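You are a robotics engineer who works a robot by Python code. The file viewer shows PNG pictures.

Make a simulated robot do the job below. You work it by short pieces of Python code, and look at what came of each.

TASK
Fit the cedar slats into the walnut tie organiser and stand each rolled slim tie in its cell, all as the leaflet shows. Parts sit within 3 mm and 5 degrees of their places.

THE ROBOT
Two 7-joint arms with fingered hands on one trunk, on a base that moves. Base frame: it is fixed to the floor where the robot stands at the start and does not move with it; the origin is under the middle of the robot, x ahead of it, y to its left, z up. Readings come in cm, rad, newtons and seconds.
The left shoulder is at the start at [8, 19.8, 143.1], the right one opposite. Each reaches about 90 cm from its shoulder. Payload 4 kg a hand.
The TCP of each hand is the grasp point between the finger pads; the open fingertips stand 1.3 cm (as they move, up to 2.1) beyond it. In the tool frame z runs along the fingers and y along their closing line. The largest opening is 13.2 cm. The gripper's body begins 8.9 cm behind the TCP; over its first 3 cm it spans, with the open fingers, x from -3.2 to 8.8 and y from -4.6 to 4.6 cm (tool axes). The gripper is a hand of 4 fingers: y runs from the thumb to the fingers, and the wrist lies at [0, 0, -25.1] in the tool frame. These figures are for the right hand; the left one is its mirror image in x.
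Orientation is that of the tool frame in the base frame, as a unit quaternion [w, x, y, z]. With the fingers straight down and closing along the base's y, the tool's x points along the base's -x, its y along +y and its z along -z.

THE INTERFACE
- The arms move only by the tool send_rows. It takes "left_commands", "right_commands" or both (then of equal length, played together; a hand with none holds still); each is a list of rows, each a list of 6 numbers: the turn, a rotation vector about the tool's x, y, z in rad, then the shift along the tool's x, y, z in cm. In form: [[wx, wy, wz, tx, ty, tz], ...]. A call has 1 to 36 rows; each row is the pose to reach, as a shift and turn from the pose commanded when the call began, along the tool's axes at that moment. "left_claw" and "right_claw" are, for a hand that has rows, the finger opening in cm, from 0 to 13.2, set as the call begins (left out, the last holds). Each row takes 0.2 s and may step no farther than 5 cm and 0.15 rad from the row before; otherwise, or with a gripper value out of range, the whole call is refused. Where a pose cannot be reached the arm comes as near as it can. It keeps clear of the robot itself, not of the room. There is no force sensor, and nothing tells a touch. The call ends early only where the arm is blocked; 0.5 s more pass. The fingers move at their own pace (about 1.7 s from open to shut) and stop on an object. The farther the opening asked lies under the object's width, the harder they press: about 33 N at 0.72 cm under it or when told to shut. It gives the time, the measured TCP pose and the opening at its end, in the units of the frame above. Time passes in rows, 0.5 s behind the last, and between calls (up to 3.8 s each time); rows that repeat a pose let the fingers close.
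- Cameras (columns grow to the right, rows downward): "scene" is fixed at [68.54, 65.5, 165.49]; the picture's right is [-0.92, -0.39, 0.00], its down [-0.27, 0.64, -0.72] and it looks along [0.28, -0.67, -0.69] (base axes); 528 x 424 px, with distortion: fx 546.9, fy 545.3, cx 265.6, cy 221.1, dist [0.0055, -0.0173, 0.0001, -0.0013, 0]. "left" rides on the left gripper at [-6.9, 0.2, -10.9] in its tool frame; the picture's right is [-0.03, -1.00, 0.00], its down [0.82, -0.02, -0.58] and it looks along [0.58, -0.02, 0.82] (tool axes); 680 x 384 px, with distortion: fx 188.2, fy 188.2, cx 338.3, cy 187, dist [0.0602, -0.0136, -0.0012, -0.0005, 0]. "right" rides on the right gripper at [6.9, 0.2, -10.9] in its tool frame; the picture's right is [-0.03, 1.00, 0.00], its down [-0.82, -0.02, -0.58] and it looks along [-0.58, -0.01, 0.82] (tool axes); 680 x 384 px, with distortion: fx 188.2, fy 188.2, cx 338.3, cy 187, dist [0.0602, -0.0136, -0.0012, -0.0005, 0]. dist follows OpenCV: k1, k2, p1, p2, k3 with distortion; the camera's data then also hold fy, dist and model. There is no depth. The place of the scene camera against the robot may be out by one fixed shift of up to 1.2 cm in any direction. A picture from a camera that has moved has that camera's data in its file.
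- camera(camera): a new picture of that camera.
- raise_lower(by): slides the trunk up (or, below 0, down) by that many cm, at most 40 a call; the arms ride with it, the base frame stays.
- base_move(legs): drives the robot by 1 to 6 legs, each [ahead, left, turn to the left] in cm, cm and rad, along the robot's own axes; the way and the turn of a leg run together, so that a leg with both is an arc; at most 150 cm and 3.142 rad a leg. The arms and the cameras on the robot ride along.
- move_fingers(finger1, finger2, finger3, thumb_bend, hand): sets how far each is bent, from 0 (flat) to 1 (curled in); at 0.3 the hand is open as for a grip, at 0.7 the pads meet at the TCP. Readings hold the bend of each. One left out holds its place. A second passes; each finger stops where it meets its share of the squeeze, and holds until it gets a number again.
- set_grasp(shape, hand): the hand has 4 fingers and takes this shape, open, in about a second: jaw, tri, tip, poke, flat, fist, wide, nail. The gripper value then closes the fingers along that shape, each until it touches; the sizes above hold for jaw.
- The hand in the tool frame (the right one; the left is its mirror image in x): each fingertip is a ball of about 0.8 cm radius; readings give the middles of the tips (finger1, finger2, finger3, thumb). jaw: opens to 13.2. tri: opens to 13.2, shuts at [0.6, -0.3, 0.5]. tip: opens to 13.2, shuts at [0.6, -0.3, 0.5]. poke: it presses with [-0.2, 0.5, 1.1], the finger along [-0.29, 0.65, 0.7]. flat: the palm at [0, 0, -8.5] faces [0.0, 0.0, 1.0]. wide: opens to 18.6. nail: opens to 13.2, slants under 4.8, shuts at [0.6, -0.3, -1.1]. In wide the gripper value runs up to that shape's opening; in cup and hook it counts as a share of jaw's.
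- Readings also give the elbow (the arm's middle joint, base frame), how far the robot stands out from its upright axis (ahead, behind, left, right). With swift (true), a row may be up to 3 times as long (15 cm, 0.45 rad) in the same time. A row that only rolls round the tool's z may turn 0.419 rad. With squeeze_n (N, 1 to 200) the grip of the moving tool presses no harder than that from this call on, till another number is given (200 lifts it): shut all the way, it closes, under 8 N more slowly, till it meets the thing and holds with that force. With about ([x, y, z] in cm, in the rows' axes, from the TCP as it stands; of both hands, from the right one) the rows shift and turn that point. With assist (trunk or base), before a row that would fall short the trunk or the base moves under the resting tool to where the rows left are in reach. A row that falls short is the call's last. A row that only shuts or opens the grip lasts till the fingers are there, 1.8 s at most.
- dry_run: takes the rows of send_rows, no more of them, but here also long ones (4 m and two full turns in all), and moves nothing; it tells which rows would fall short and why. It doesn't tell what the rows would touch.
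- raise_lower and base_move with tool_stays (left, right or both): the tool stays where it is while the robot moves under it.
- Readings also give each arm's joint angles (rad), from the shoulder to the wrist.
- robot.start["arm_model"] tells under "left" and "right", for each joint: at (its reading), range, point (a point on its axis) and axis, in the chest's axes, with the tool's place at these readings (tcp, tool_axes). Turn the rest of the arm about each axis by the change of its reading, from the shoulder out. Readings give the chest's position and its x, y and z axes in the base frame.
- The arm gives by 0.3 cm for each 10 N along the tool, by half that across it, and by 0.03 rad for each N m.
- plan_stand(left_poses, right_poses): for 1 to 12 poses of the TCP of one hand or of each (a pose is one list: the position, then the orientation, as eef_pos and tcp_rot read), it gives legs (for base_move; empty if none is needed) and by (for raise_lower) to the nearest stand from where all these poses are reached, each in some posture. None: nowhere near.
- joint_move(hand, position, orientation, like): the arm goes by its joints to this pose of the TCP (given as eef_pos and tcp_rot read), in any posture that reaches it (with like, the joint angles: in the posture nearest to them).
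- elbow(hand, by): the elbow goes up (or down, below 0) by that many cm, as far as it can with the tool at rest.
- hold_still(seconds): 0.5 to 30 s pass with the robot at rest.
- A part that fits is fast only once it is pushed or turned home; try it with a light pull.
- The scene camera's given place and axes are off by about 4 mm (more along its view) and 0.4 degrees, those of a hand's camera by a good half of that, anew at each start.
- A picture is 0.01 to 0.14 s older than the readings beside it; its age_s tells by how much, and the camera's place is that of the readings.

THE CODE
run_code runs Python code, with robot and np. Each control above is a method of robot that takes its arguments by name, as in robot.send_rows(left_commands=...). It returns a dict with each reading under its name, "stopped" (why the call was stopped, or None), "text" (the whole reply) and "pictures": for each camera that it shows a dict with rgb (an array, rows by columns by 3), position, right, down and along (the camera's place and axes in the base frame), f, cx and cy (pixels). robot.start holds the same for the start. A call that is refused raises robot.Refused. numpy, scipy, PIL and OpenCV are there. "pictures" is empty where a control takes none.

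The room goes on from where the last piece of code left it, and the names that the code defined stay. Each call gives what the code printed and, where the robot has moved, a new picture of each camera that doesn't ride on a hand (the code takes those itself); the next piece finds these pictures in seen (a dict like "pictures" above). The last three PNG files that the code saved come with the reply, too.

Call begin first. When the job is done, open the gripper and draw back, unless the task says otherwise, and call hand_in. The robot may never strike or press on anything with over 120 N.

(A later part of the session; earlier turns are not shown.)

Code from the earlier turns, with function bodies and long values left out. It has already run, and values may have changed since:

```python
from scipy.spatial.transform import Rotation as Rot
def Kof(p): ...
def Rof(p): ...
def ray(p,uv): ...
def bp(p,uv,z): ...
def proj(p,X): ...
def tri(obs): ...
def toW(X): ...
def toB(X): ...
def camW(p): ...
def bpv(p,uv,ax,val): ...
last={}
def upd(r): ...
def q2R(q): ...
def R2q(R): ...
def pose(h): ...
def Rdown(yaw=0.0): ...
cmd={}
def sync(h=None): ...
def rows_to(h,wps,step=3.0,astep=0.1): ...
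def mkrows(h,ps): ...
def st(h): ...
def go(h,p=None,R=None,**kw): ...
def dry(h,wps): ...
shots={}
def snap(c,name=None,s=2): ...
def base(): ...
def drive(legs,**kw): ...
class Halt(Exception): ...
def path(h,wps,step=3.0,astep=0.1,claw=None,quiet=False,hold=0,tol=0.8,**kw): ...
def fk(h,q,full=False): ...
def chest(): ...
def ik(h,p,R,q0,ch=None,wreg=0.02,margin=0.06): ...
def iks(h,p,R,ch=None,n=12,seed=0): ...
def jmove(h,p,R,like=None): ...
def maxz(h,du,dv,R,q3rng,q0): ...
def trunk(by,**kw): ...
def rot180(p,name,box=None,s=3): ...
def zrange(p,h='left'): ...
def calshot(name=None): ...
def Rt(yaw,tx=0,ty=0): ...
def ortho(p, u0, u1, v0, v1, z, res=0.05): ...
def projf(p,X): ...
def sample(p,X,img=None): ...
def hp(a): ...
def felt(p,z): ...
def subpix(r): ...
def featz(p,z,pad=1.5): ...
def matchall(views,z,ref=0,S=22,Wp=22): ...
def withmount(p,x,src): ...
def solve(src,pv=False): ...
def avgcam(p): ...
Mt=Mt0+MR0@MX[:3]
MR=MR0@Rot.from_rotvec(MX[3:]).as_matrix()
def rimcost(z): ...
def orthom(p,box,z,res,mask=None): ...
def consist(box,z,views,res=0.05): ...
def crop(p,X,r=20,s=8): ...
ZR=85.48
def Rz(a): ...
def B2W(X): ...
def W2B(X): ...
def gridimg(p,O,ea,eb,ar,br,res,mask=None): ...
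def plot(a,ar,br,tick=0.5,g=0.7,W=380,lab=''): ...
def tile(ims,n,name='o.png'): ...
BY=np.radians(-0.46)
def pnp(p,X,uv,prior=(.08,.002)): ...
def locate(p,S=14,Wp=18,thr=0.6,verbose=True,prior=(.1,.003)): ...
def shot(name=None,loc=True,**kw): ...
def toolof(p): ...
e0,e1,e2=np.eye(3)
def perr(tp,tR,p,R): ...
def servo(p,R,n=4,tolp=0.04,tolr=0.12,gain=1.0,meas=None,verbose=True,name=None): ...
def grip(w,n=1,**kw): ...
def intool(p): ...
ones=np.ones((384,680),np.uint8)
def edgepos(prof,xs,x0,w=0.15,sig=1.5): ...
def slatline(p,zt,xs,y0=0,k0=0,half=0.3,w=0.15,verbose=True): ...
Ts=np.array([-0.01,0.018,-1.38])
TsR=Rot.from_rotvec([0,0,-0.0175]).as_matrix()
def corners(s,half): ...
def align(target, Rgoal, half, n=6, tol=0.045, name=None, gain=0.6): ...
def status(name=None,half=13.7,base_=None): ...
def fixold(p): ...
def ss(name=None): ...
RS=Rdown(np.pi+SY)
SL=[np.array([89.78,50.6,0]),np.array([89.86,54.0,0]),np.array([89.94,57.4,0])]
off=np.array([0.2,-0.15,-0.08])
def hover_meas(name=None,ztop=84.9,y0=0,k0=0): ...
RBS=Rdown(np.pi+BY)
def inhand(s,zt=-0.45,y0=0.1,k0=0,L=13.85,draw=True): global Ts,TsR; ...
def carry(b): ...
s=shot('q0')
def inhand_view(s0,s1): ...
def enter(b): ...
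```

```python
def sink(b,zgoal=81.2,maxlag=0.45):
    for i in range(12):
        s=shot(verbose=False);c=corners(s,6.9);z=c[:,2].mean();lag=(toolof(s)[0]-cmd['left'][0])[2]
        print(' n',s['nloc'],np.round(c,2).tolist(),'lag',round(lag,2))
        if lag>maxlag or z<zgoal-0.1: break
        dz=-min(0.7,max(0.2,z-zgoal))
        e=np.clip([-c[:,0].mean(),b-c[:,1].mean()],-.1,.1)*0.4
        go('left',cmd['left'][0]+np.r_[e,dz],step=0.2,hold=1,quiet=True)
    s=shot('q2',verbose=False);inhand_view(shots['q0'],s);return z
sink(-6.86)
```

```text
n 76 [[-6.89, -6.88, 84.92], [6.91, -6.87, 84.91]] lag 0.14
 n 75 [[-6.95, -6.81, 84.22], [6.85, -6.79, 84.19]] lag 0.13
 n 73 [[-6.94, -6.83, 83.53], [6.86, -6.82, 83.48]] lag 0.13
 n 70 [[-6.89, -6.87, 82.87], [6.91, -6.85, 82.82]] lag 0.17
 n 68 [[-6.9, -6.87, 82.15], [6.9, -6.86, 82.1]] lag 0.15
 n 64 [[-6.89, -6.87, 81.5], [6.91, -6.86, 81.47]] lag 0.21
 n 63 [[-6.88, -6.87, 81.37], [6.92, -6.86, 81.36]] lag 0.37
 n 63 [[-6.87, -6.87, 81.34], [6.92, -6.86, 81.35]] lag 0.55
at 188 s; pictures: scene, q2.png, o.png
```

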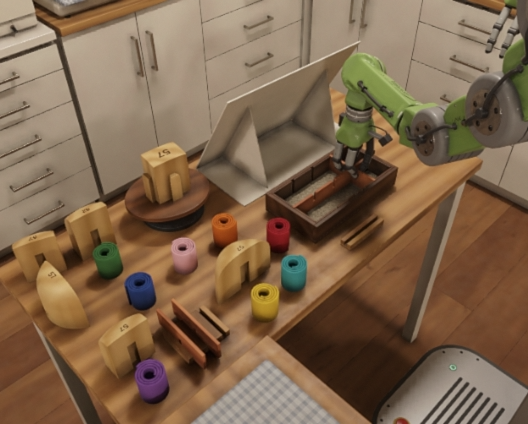

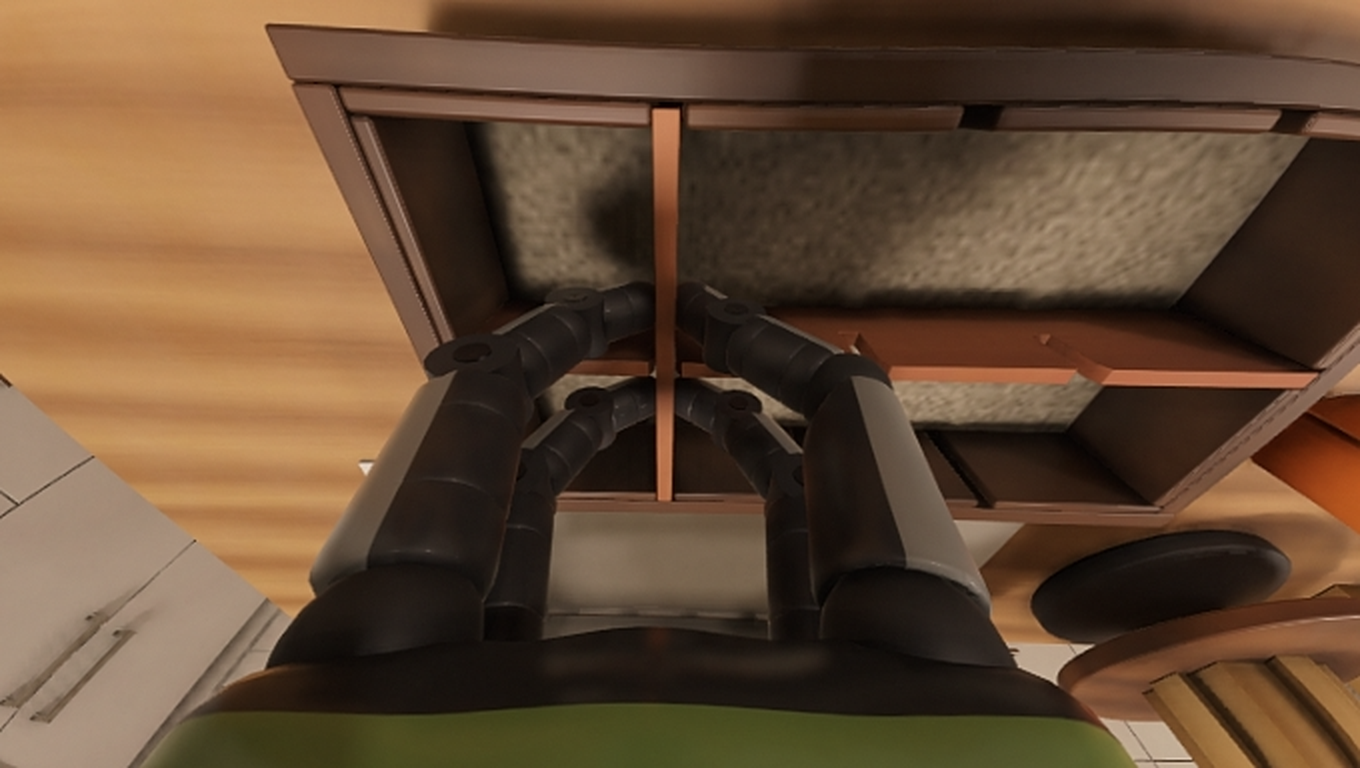

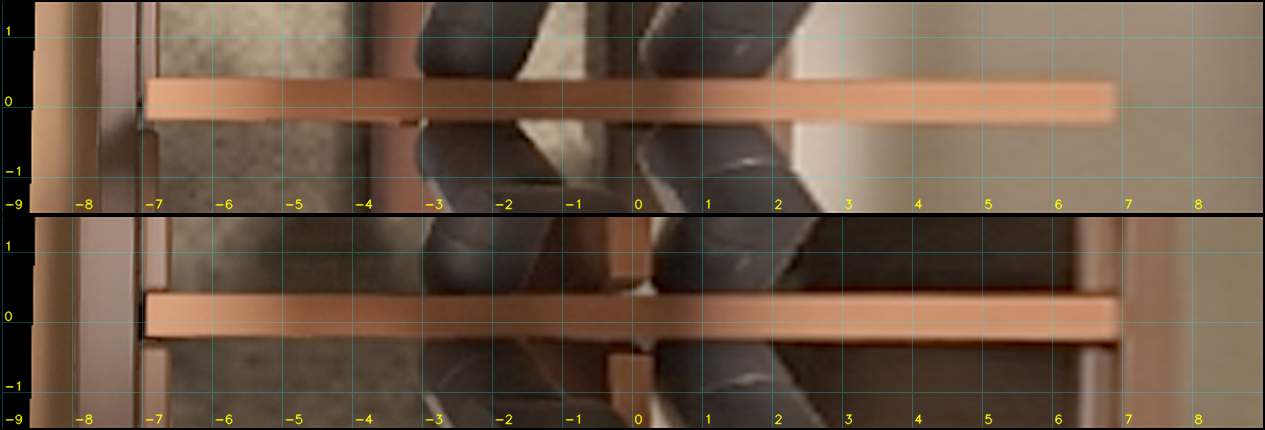

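```python
def release_slat():
    go('left',cmd['left'][0]+[0,0,0.3],quiet=True)
    grip(1.6,3)
    go('left',cmd['left'][0]+[0,0,2.5],step=0.8,quiet=True)
    go('left',np.r_[cmd['left'][0][:2],94],hold=1,quiet=True)
def to_rack(P):
    path('left',[([92,30,95],RS),(P+[0,0,94]+off,RS),(P+[0,0,87]+off,RS)],claw=1.3,hold=2)
release_slat();s=shot('q3')
to_rack(SL[1]+[0,0.05,0])
m=hover_meas('p0');print(last['left_fingertips'])
```

```text
open 1.65 [[-1.77, 1.6, 0.48], [1.8, 1.61, 0.48], [1.74, -1.62, 0.64], [-1.96, -1.5, 0.45]]
locate n 79 dpos [0.01 0.05 0.02] drot [-0.06  0.04 -0.03] px 0.036
left p=[89.91 54.1  87.13] err=[-0.15  0.2   0.21] rerr=[-0.2  -0.15  0.04] open=1.33 q=[0.789, 0.26, 0.445, 0.843, 2.548, 1.876, 0.161] elb=[ 67.91  32.8  116.39] chestz=143.29
[[-6.0, -5.2, -4.4, -3.6, 3.2, 4.0, 4.8, 5.6, 6.2], [-0.066, -0.069, -0.08, -0.085, -0.064, -0.046, -0.054, -0.068, -0.075], [0.592, 0.607, 0.595, 0.562, 0.53, 0.449, 0.682, 0.526, 0.539], [17.814, 26.934, 14.202, 7.555, 8.514, 2.309, 2.909, 4.968, 6.644], [-0.006, -0.002, 0.01, 0.015, -0.002, -0.019, -0.011, 0.003, 0.011]]
zt 2.2048031831893837 line [-0.0679468285173181, 0.0005957048100553548] ends (np.float64(-6.922122427076146), np.float32(27.333536)) (np.float64(7.0598336064812095), np.float32(5.546103))
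[[-1.8, 1.38, 0.5], [1.8, 1.45, 0.48], [1.76, -1.36, 0.51], [-1.94, -1.45, 0.56]]
at 198 s; pictures: scene, q3.png, p0.png, o.png
```

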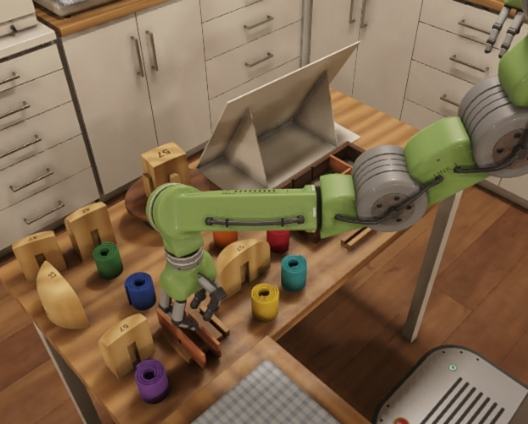

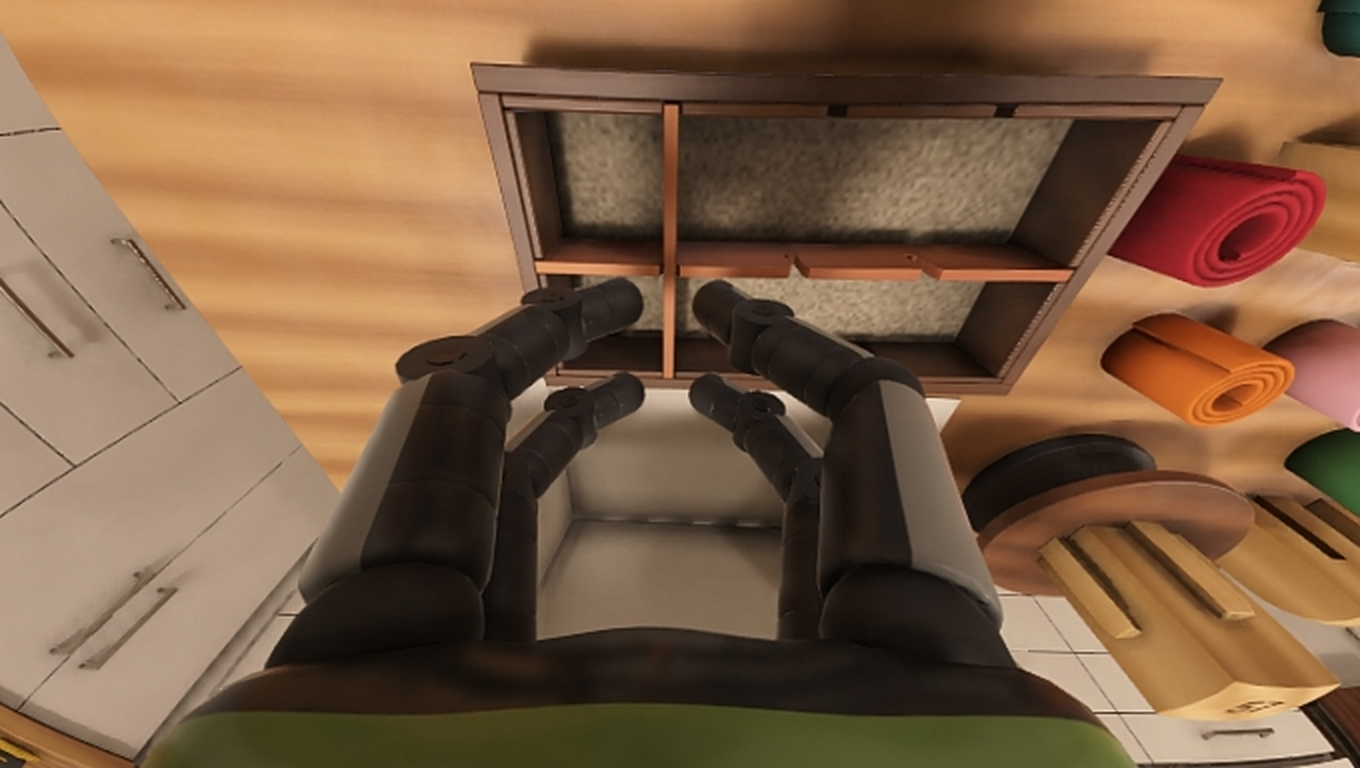

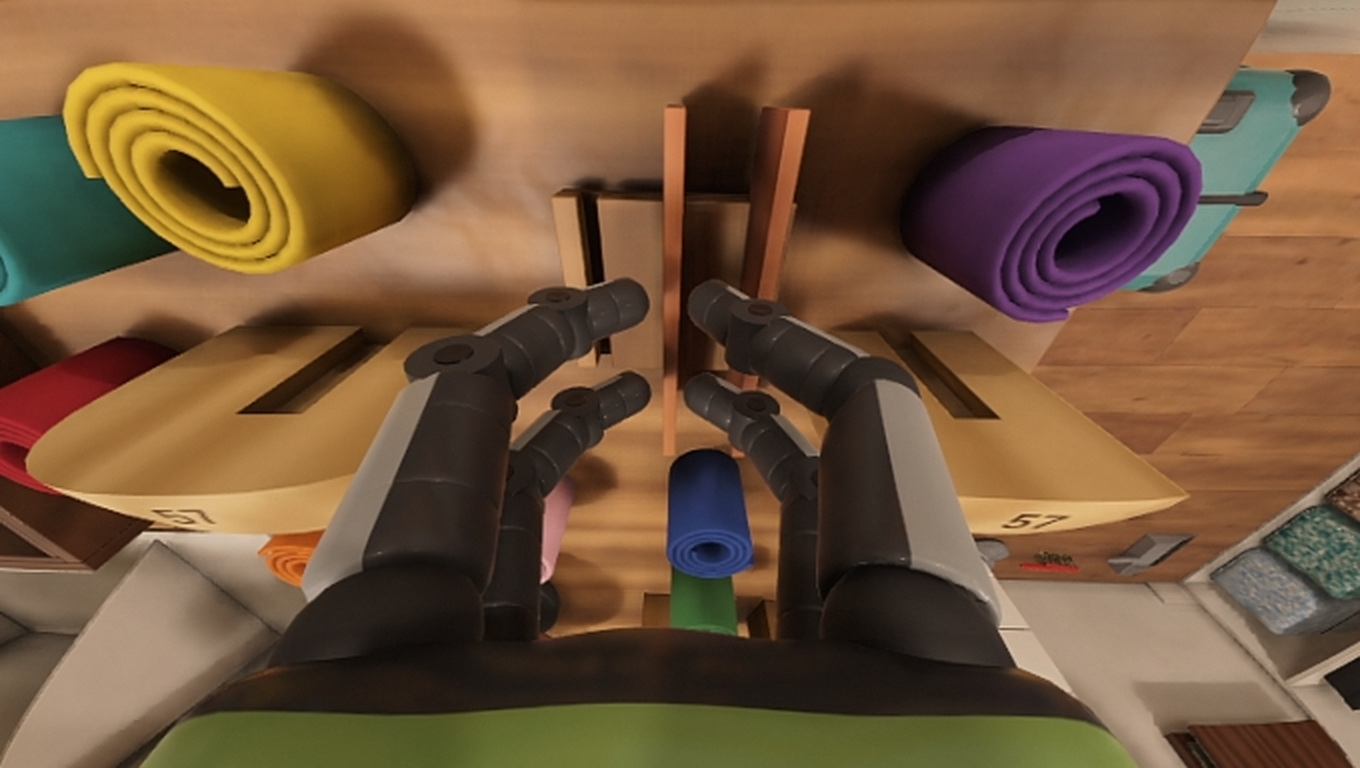

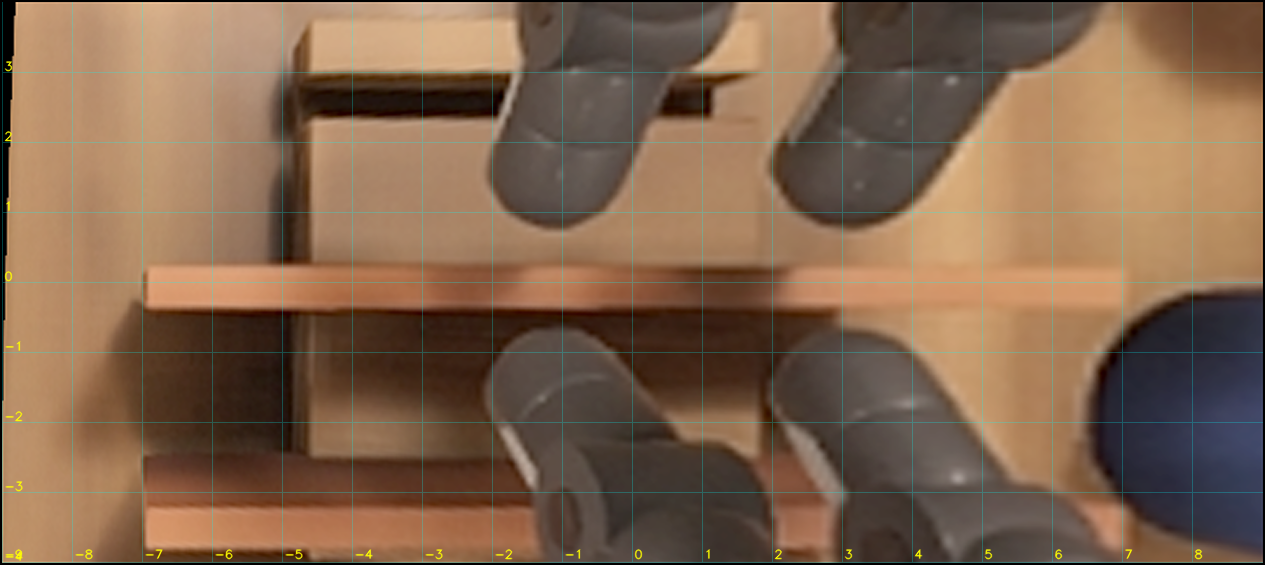

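```python
go('left',cmd['left'][0]+[0,-0.08,-1.1],step=0.5,hold=1,quiet=True)
go('left',cmd['left'][0]+[0,0,-1.08],step=0.4,hold=1)
m=hover_meas()
go('left',cmd['left'][0]+[0,0.08,0],claw=0,squeeze_n=20,hold=4,quiet=True);print(last['left_opening'],last['left_fingertips'])
go('left',cmd['left'][0]+[0,0,2.0],step=0.5,quiet=True)
go('left',cmd['left'][0]+[0,0,4.0],step=1.0,hold=1);print(last['left_opening'],last['left_fingertips'])
s=shot('p1',loc=False)
assert last['left_opening']>0.12
carry(-0.03)
s=shot('q0');inhand(s,zt=-0.3)
```

```text
left p=[89.91 53.96 84.96] err=[-0.15  0.14  0.22] rerr=[-0.18 -0.27  0.04] open=1.33 q=[0.789, 0.3, 0.377, 0.803, 2.594, 1.78, 0.206] elb=[ 68.21  32.99 116.32] chestz=143.3
[[-6.0, -5.2, -4.4, -3.6, 3.2, 4.0, 4.8, 5.6, 6.2], [-0.112, -0.111, -0.112, -0.116, -0.105, -0.165, -0.12, -0.122, -0.135], [0.592, 0.598, 0.586, 0.591, 0.471, 0.562, 0.529, 0.536, 0.543], [22.637, 37.405, 24.503, 18.719, 7.862, 2.112, 7.272, 7.951, 6.709], [0.001, -0.001, -0.001, 0.002, -0.016, 0.043, -0.003, -0.001, 0.011]]
zt -0.015471374399311344 line [-0.1174912744381054, -0.0010899987768283566] ends (np.float64(-6.954515370726629), np.float32(17.677216)) (np.float64(7.000958375408905), np.float32(11.155497))
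0.35 [[-1.83, 0.77, 0.41], [1.84, 0.79, 0.49], [1.72, -0.84, 0.43], [-1.9, -0.77, 0.42]]
left p=[89.75 54.04 90.88] err=[-0.31  0.14  0.14] rerr=[-0.2  -0.15  0.04] open=0.35 q=[0.791, 0.208, 0.55, 0.897, 2.471, 2.028, 0.082] elb=[ 67.98  32.24 116.78] chestz=143.29
0.35 [[-1.83, 0.77, 0.41], [1.84, 0.79, 0.49], [1.72, -0.84, 0.43], [-1.9, -0.77, 0.42]]
left p=[97.88  5.63 90.98] err=[-0.18  0.12  0.06] rerr=[-0.18 -0.27 -0.15] open=0.39 q=[-0.314, 0.094, 0.494, 1.152, 2.395, 2.154, 1.134] elb=[ 68.4   15.56 114.37] chestz=143.26
locate n 57 dpos [ 0.02  0.05 -0.07] drot [ 0.06  0.04 -0.03] px 0.043
zt -0.3 ends (np.float64(-7.017768576443237), np.float32(28.404337)) (np.float64(6.739054556861184), np.float32(12.9817095)) line [0.003486076867996145, 0.0054066751279823]
[[-6.3, -5.6, -4.9, -4.2, -3.6, 3.2, 3.8, 4.4, 5.0, 5.6, 6.2], [-0.021, -0.029, -0.024, -0.004, -0.004, 0.014, 0.017, 0.026, 0.033, 0.041, 0.038], [0.57, 0.559, 0.594, 0.553, 0.569, 0.69, 0.567, 0.594, 0.592, 0.577, 0.571], [19.01, 6.036, 11.049, 5.13, 10.484, 7.227, 13.591, 17.845, 17.128, 16.116, 14.47], [-0.003, 0.009, 0.007, -0.01, -0.007, 0.008, 0.008, 0.002, -0.002, -0.008, -0.002]]
zt -0.22910892099083213 ends (np.float64(-7.0170354783535425), np.float32(28.639477)) (np.float64(6.831689229607244), np.float32(12.920924)) line [0.0065378145492979685, 0.004829704165823707]
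Ts [-0.09202701062147955, 0.006108757176521283, -0.22813856045778103] yaw 0.2767216649984503
at 209 s; pictures: scene, p1.png, q0.png, o.png
```

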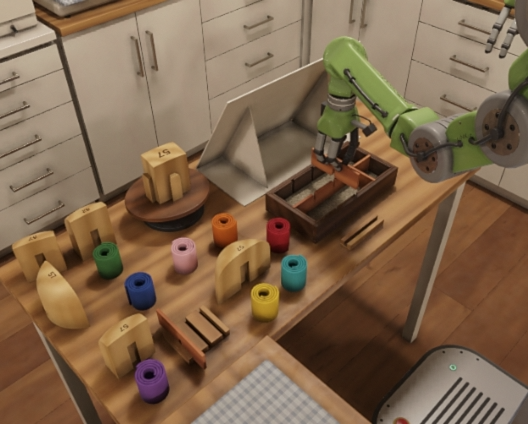

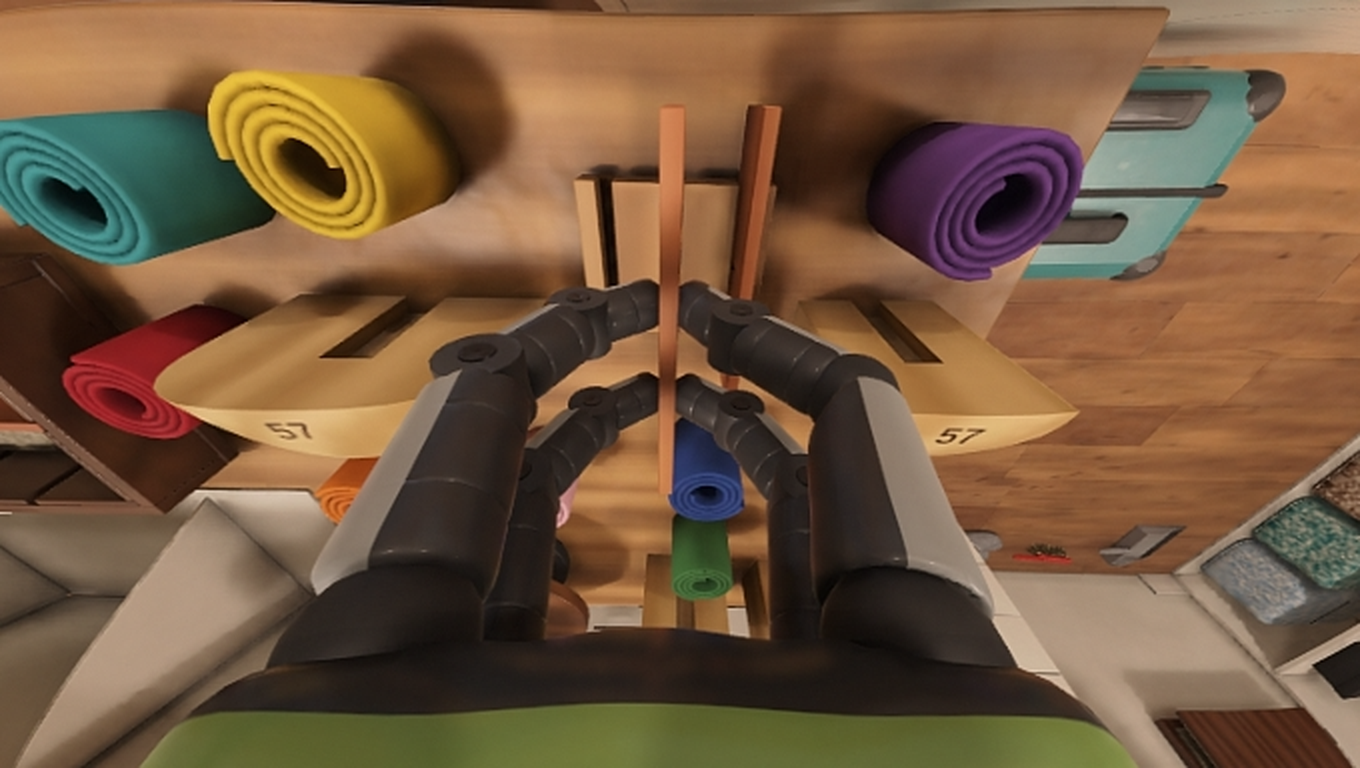

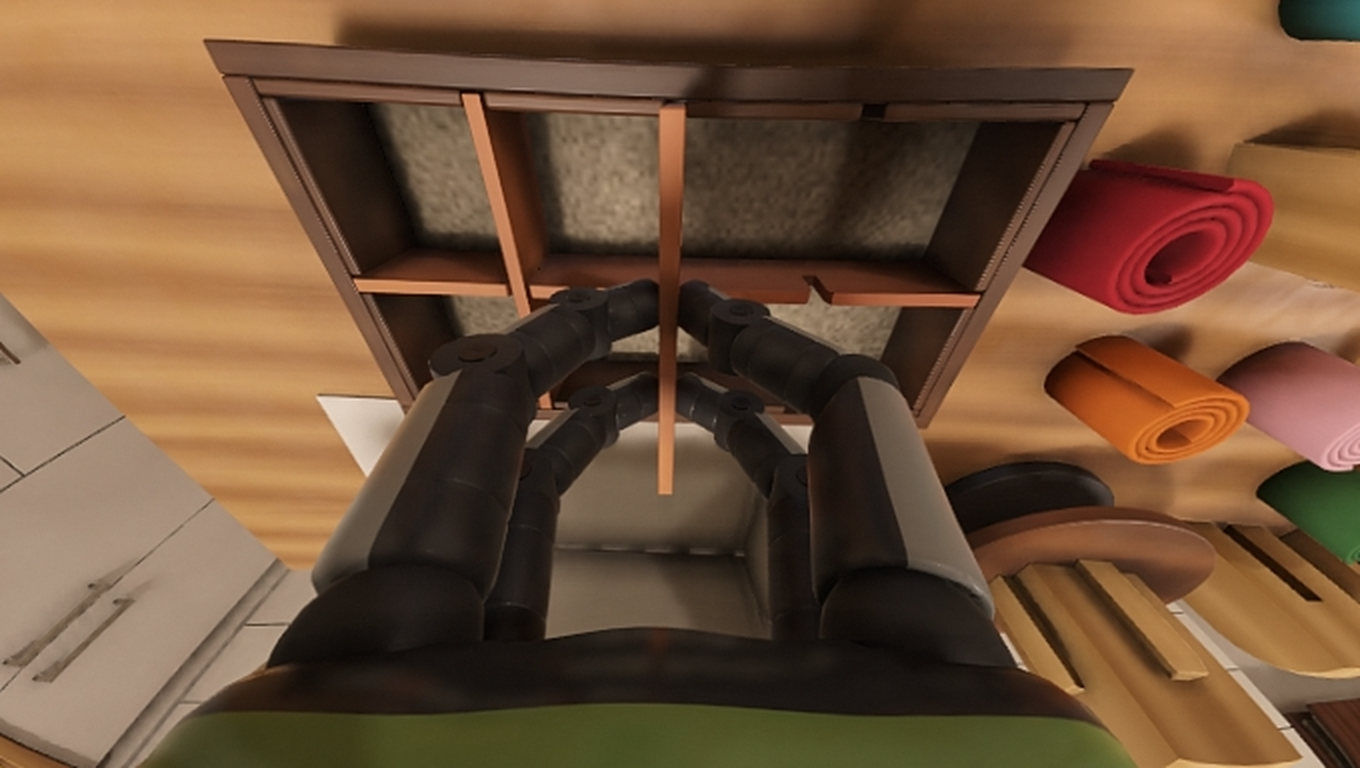

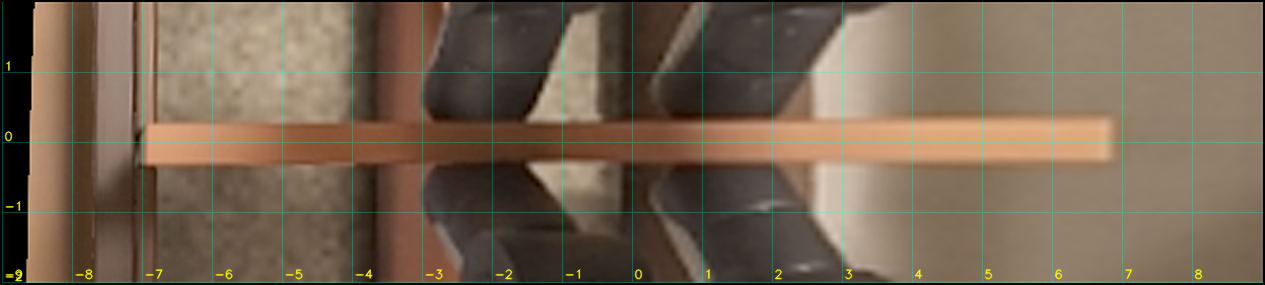

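```python
enter(-0.02)
```

```text
n 57 E [[-0.006, 0.028, 1.195], [-0.007, -0.068, 1.23]] dr [0.13 0.15 0.4 ]
 n 51 E [[-0.047, 0.029, -0.053], [-0.047, 0.061, -0.034]] dr [ 0.01  0.08 -0.13]
 n 54 E [[0.045, -0.044, 0.058], [0.045, -0.012, 0.074]] dr [ 0.03  0.07 -0.13]
 n 51 corners [[-6.92, -0.011, 85.589], [6.88, 0.017, 85.608]] cmd-true [ 0.18 -0.21 -0.06] cmd-read [ 0.23 -0.27  0.04]
 n 52 corners [[-6.908, -0.05, 85.422], [6.892, -0.022, 85.445]] cmd-true [ 0.17 -0.17 -0.14] cmd-read [ 0.3  -0.21 -0.1 ]
 n 50 corners [[-6.899, -0.115, 85.084], [6.901, -0.096, 85.107]] cmd-true [ 0.16 -0.1  -0.1 ] cmd-read [ 0.21 -0.06 -0.08]
at 213 s; pictures: scene, q1.png, o.png
```

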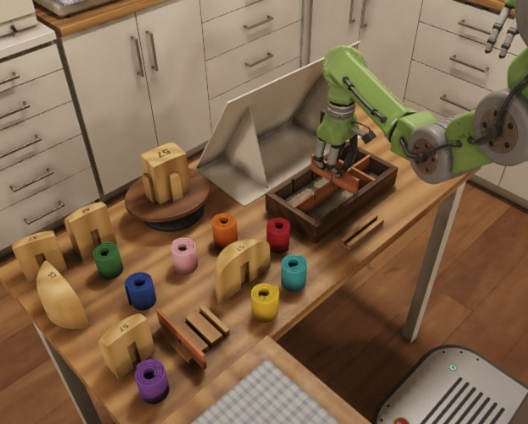

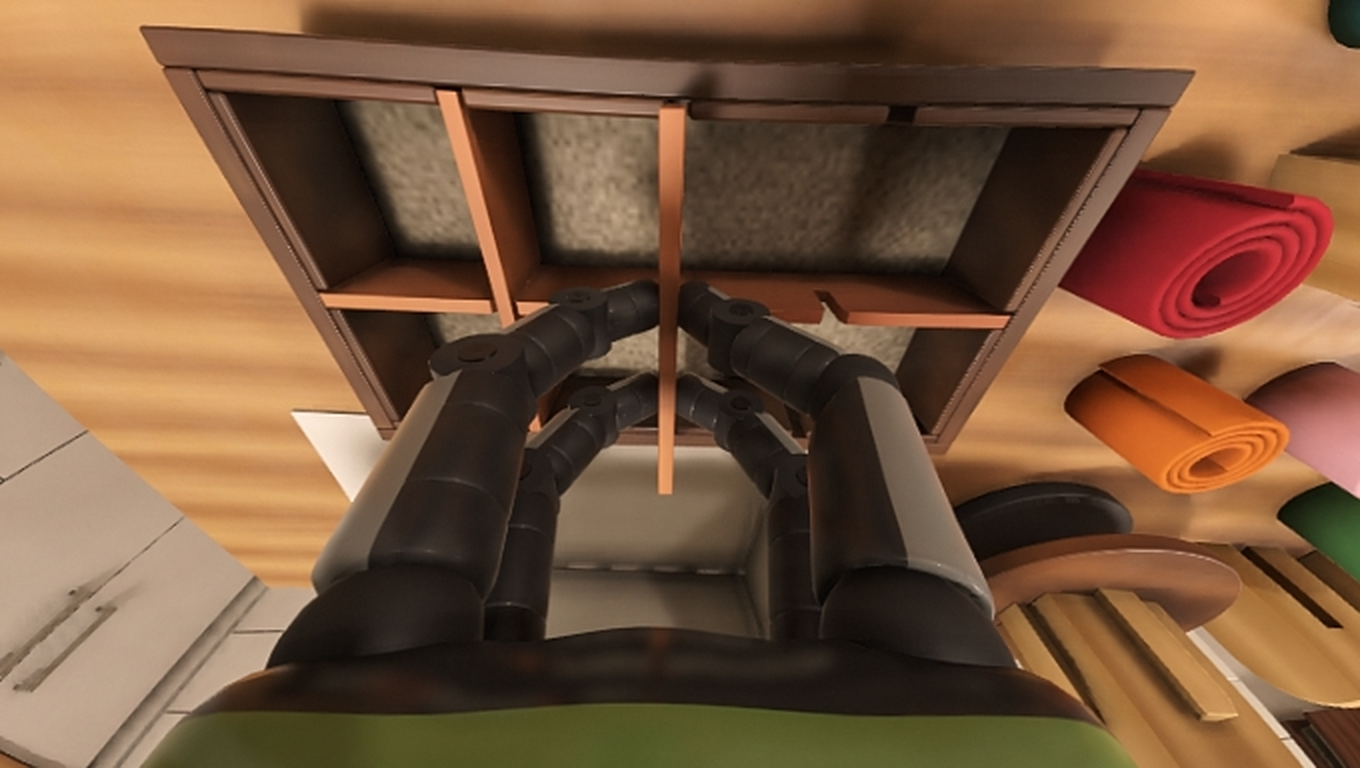

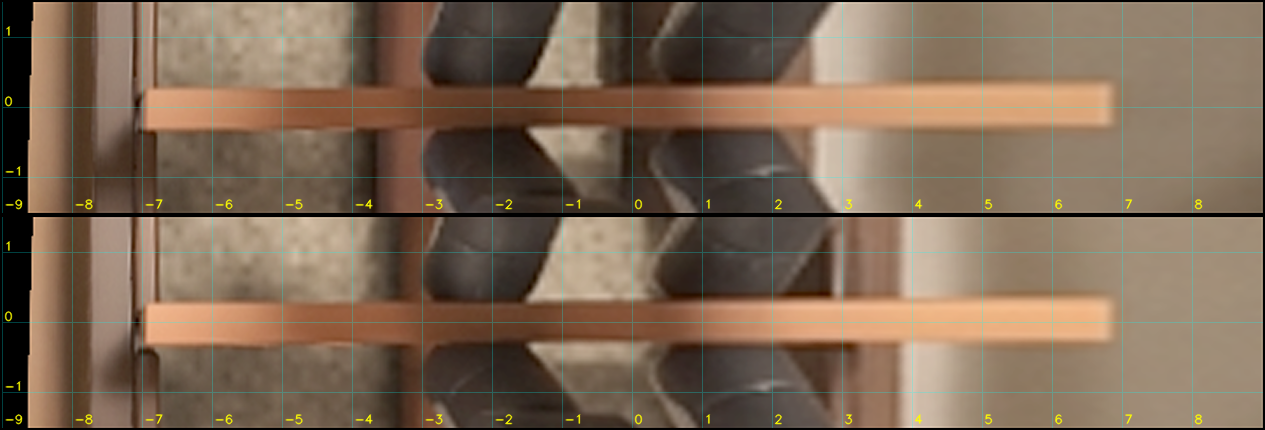

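```python
z=sink(-0.04)
assert z<81.5
release_slat();s=shot('q3')
print(tri([(shots['k3'],[442/2,203/2]),(shots['v2'],[826/2,309/2])]))
print(tri([(shots['k3'],[530/2,165/2]),(shots['v2'],[780/2,245/2]),(shots['k2'],[733/2,77/2])]))
tile([crop(shots[n],[92.4,62,89],40,5) for n in('k3','v2','k1','v3')],4)
```

```text
n 50 [[-6.9, -0.12, 85.09], [6.9, -0.1, 85.11]] lag 0.11
 n 53 [[-6.94, -0.06, 84.39], [6.85, -0.03, 84.44]] lag 0.12
 n 51 [[-6.92, -0.07, 83.68], [6.88, -0.05, 83.72]] lag 0.11
 n 50 [[-6.91, -0.04, 82.96], [6.89, -0.01, 82.98]] lag 0.08
 n 44 [[-6.9, -0.05, 82.38], [6.9, -0.02, 82.38]] lag 0.19
 n 42 [[-6.91, -0.07, 81.58], [6.89, -0.03, 81.63]] lag 0.12
 n 44 [[-6.9, -0.06, 81.32], [6.9, -0.04, 81.36]] lag 0.26
 n 43 [[-6.89, -0.07, 81.29], [6.91, -0.05, 81.33]] lag 0.43
 n 43 [[-6.88, -0.08, 81.26], [6.92, -0.06, 81.32]] lag 0.61
open 1.72 [[-1.8, 1.46, 0.51], [1.81, 1.6, 0.54], [1.79, -1.6, 0.48], [-1.85, -1.63, 0.52]]
locate n 56 dpos [0.01 0.08 0.02] drot [0.13 0.04 0.01] px 0.037
(array([92.65, 61.55, 90.49]), [3.51, 2.23])
(array([92.7 , 61.65, 80.49]), [1.81, 0.85, 0.79])
at 226 s; pictures: scene, q2.png, q3.png, o.png
```

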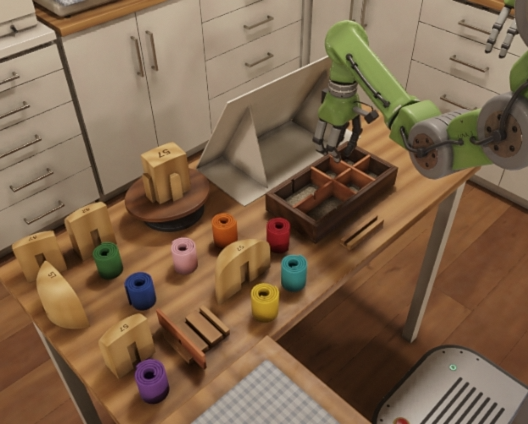

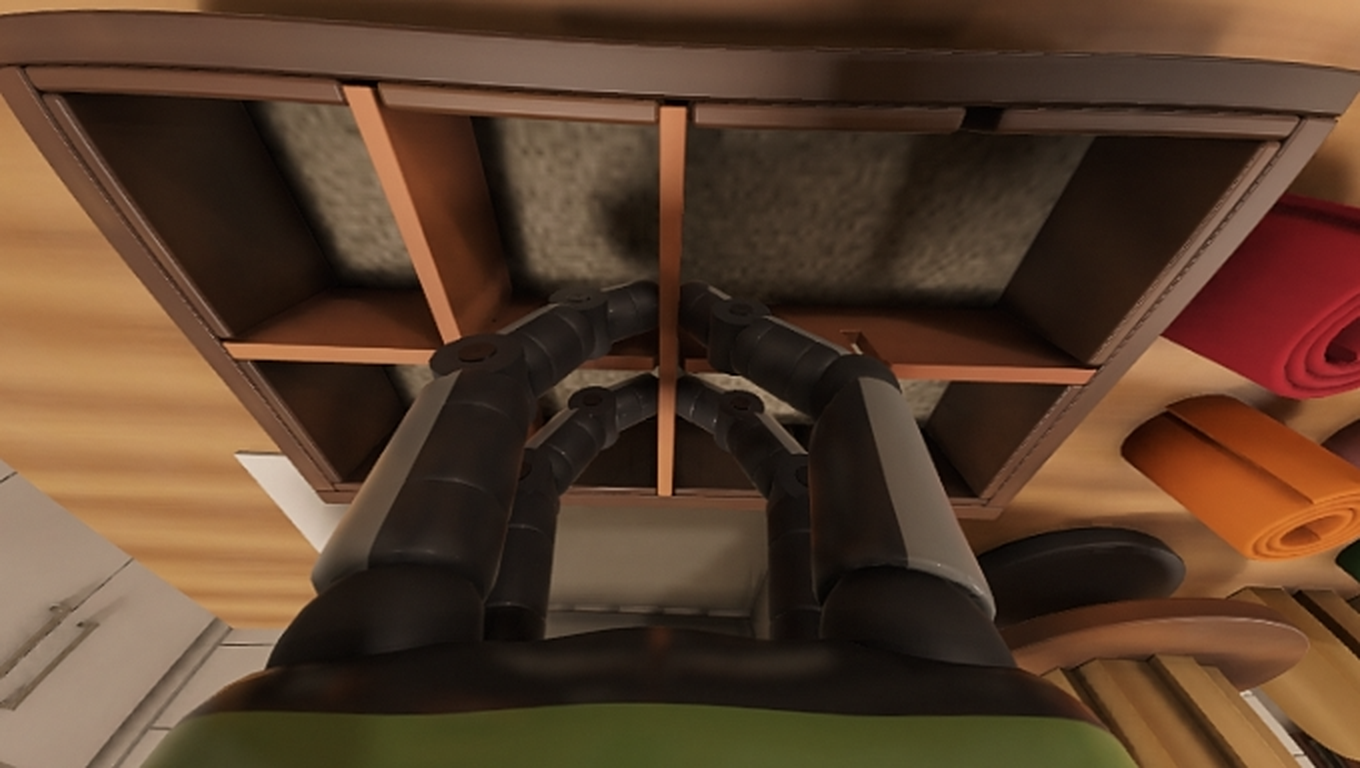

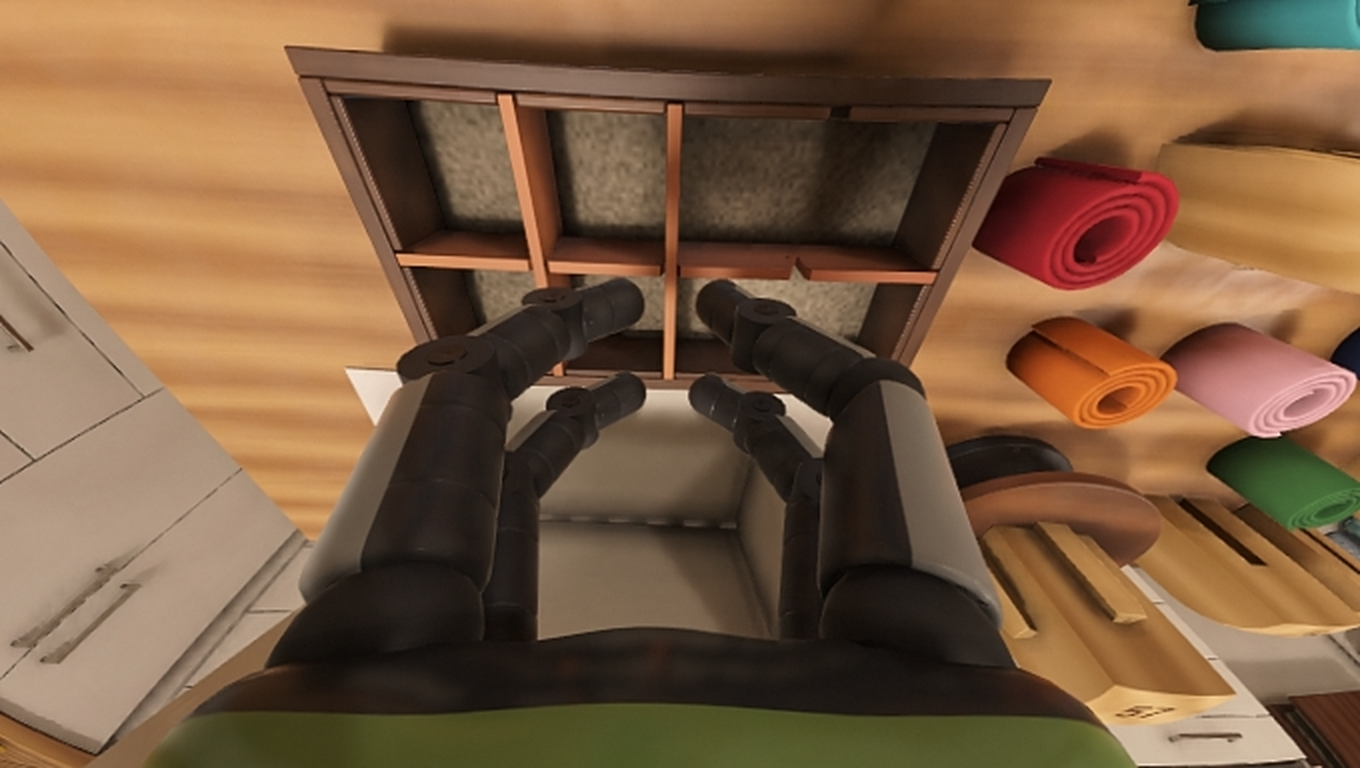

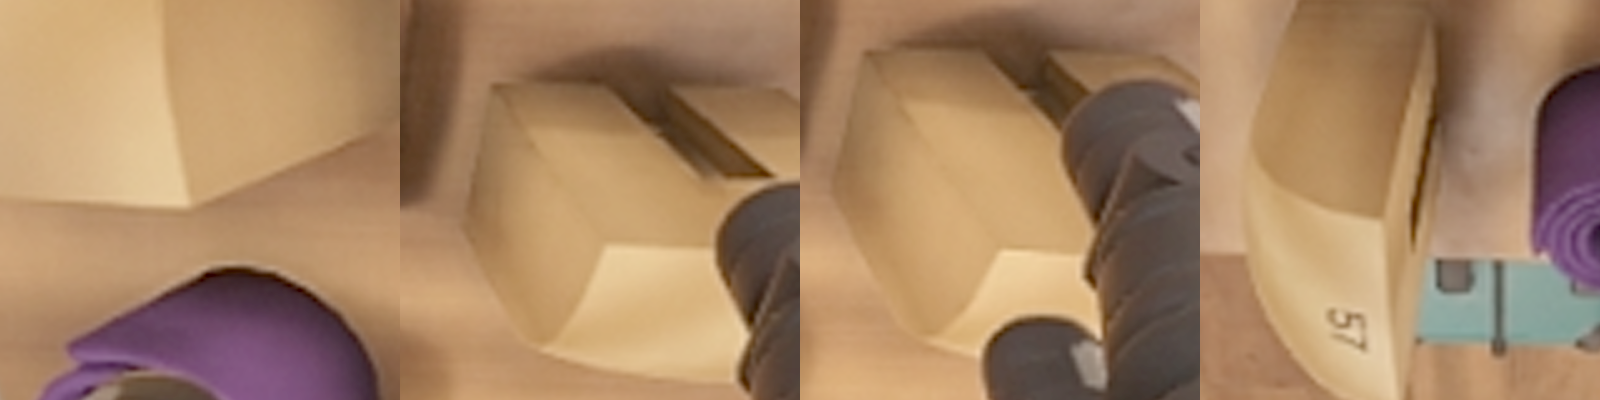

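```python
Mt_r,MR_r=Mt.copy(),MR.copy()
Rp=Rot.from_rotvec([0,np.radians(6),0]).as_matrix()
Mt=Rp@Mt_r;MR=Rp@MR_r
P=SL[2]+[-0.2,0.03,0]
path('left',[([92,30,95],RS),(P+[0,0,94]+off,RS@Rp),(P+[0,0,89.5]+off,RS@Rp)],claw=1.3,hold=2)
m=hover_meas('p0')
```

```text
left p=[89.75 57.37 89.47] err=[-0.19  0.09  0.05] rerr=[-0.15 -0.36 -0.24] open=1.27 q=[0.881, 0.272, 0.466, 0.866, 2.639, 1.864, 0.072] elb=[ 66.96  34.02 117.21] chestz=143.27
[[-6.0, -5.2, -4.4, -3.6, 3.2, 4.0, 4.8, 5.6, 6.2], [-0.038, -0.037, -0.055, -0.019, -0.084, -0.05, -0.048, -0.064, -0.102], [0.606, 0.622, 0.56, 0.661, 0.486, 0.633, 0.619, 0.656, 0.553], [13.419, 20.865, 6.369, 9.681, 2.079, 2.136, 6.719, 1.555, 1.814], [0.001, -0.003, 0.011, -0.029, 0.004, -0.034, -0.04, -0.027, 0.008]]
zt 4.573070075360135 line [-0.06505100267592702, -0.004719990947156358] ends (np.float64(-7.054182678461117), np.float32(30.075426)) (np.float64(7.248812422752034), np.float32(19.473759))
at 232 s; pictures: scene, p0.png, o.png
```

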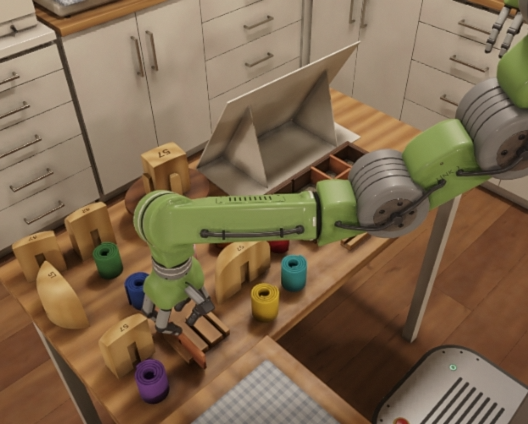

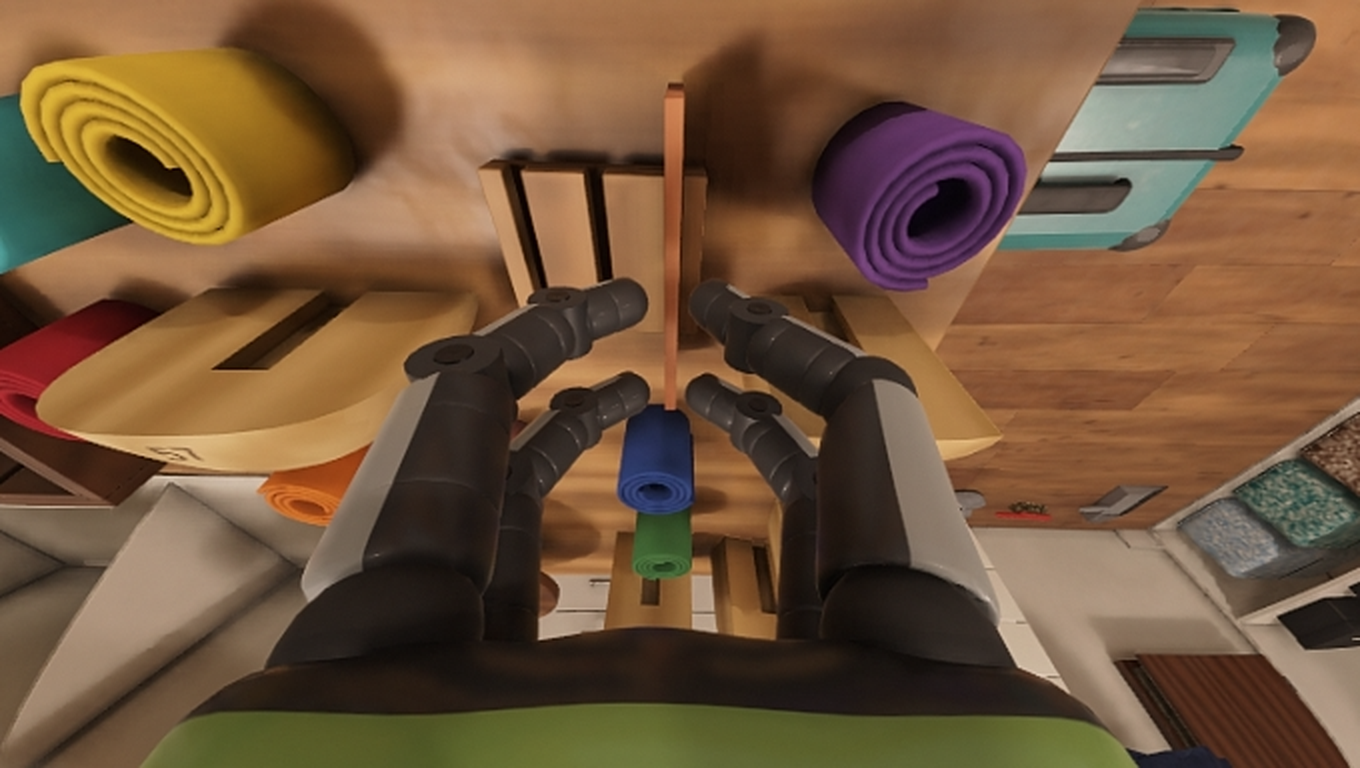

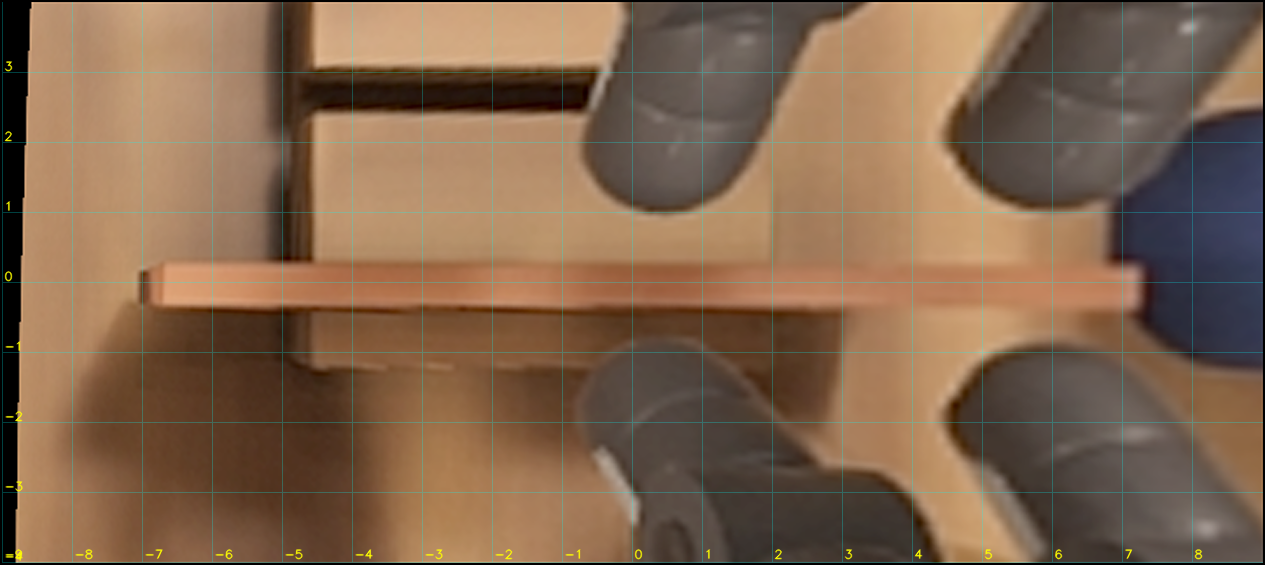

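```python
go('left',cmd['left'][0]+[0,0.03,-3.0],step=0.8,hold=1,quiet=True)
m=hover_meas();assert abs(m[2][0])<0.2
go('left',cmd['left'][0]+[0,0,-(m[1]+0.45)],step=0.4,hold=1)
m=hover_meas()
go('left',None,claw=0,squeeze_n=20,hold=4,quiet=True);print(last['left_opening'],last['left_fingertips'])
go('left',cmd['left'][0]+[0,0,2.0],step=0.5,quiet=True)
go('left',cmd['left'][0]+[0,0,4.0],step=1.0,hold=1);print(last['left_opening'],last['left_fingertips'])
s=shot('p1',loc=False)
assert last['left_opening']>0.12
T=B2W([-0.25,6.8,0])
path('left',[(np.r_[cmd['left'][0][:2],96],None),([92,30,96],RBS@Rp),(T+[0,0,94]+off,RBS@Rp),(T+[0,0,91]+off,RBS@Rp)],step=3,hold=2)
s=shot('q0')
t=slatline(s,-0.6,[-6.3,-5.6,-4.9,-4.2,-3.6,3.2,3.8,4.4,5,5.6,6.2],0,0,w=0.28);print(t.tolist())
tile([plot(gridimg(intool(s),[0,0,-0.6],e0,e1,ar,(-1,1),0.02,ones),ar,(-1,1),W=700,tick=0.25) for ar in[(-8,-5),(5,8)]],2)
```

```text
[[-6.0, -5.2, -4.4, -3.6, 3.2, 4.0, 4.8, 5.6, 6.2], [0.011, 0.007, -0.01, 0.022, -0.027, -0.023, -0.034, -0.058, -0.027], [0.586, 0.603, 0.534, 0.609, 0.613, 0.602, 0.63, 0.548, 0.604], [19.759, 33.585, 11.909, 13.136, 3.582, 9.39, 2.177, 4.832, 20.152], [-0.001, -0.001, 0.014, -0.021, 0.003, -0.004, 0.003, 0.025, -0.008]]
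zt 1.50489737309087 line [-0.012477715056364053, -0.0037066617854635366] ends (np.float64(-7.159583386369089), np.float32(42.838253)) (np.float64(7.170282402634276), np.float32(20.254322))
left p=[89.69 57.64 84.39] err=[-0.25  0.33 -0.08] rerr=[-0.17 -0.25 -0.24] open=1.27 q=[0.881, 0.361, 0.319, 0.768, 2.733, 1.658, 0.148] elb=[ 67.74  34.77 116.75] chestz=143.27
[[-6.0, -5.2, -4.4, -3.6, 3.2, 4.0, 4.8, 5.6, 6.2], [0.042, 0.044, 0.039, 0.046, -0.009, -0.031, -0.005, -0.009, -0.012], [0.59, 0.586, 0.597, 0.59, 0.654, 0.663, 0.585, 0.602, 0.607], [28.099, 37.609, 21.391, 19.01, 9.634, 2.462, 7.371, 29.359, 28.993], [0.005, -0.001, -0.001, -0.011, 0.01, 0.028, -0.002, -0.002, -0.002]]
zt -0.509334505681224 line [0.016848318338230372, -0.004951299326655075] ends (np.float64(-7.166809501647989), np.float32(39.45144)) (np.float64(7.191225274204863), np.float32(13.661489))
0.1 [[-1.77, 0.9, 0.53], [1.79, 0.85, 0.43], [1.79, -0.83, 0.42], [-1.82, -0.74, 0.57]]
left p=[89.74 57.43 90.47] err=[-0.2   0.12  0.  ] rerr=[-0.04 -0.34 -0.24] open=0.1 q=[0.881, 0.26, 0.489, 0.887, 2.618, 1.906, 0.052] elb=[ 67.09  34.15 116.91] chestz=143.27
0.1 [[-1.77, 0.9, 0.53], [1.79, 0.85, 0.43], [1.79, -0.83, 0.42], [-1.82, -0.74, 0.57]]
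Traceback (most recent call last):
  File "code58", line 10, in <module>
    assert last['left_opening']>0.12
           ^^^^^^^^^^^^^^^^^^^^^^^^^
AssertionError
at 238 s; pictures: scene, o.png, p1.png
```

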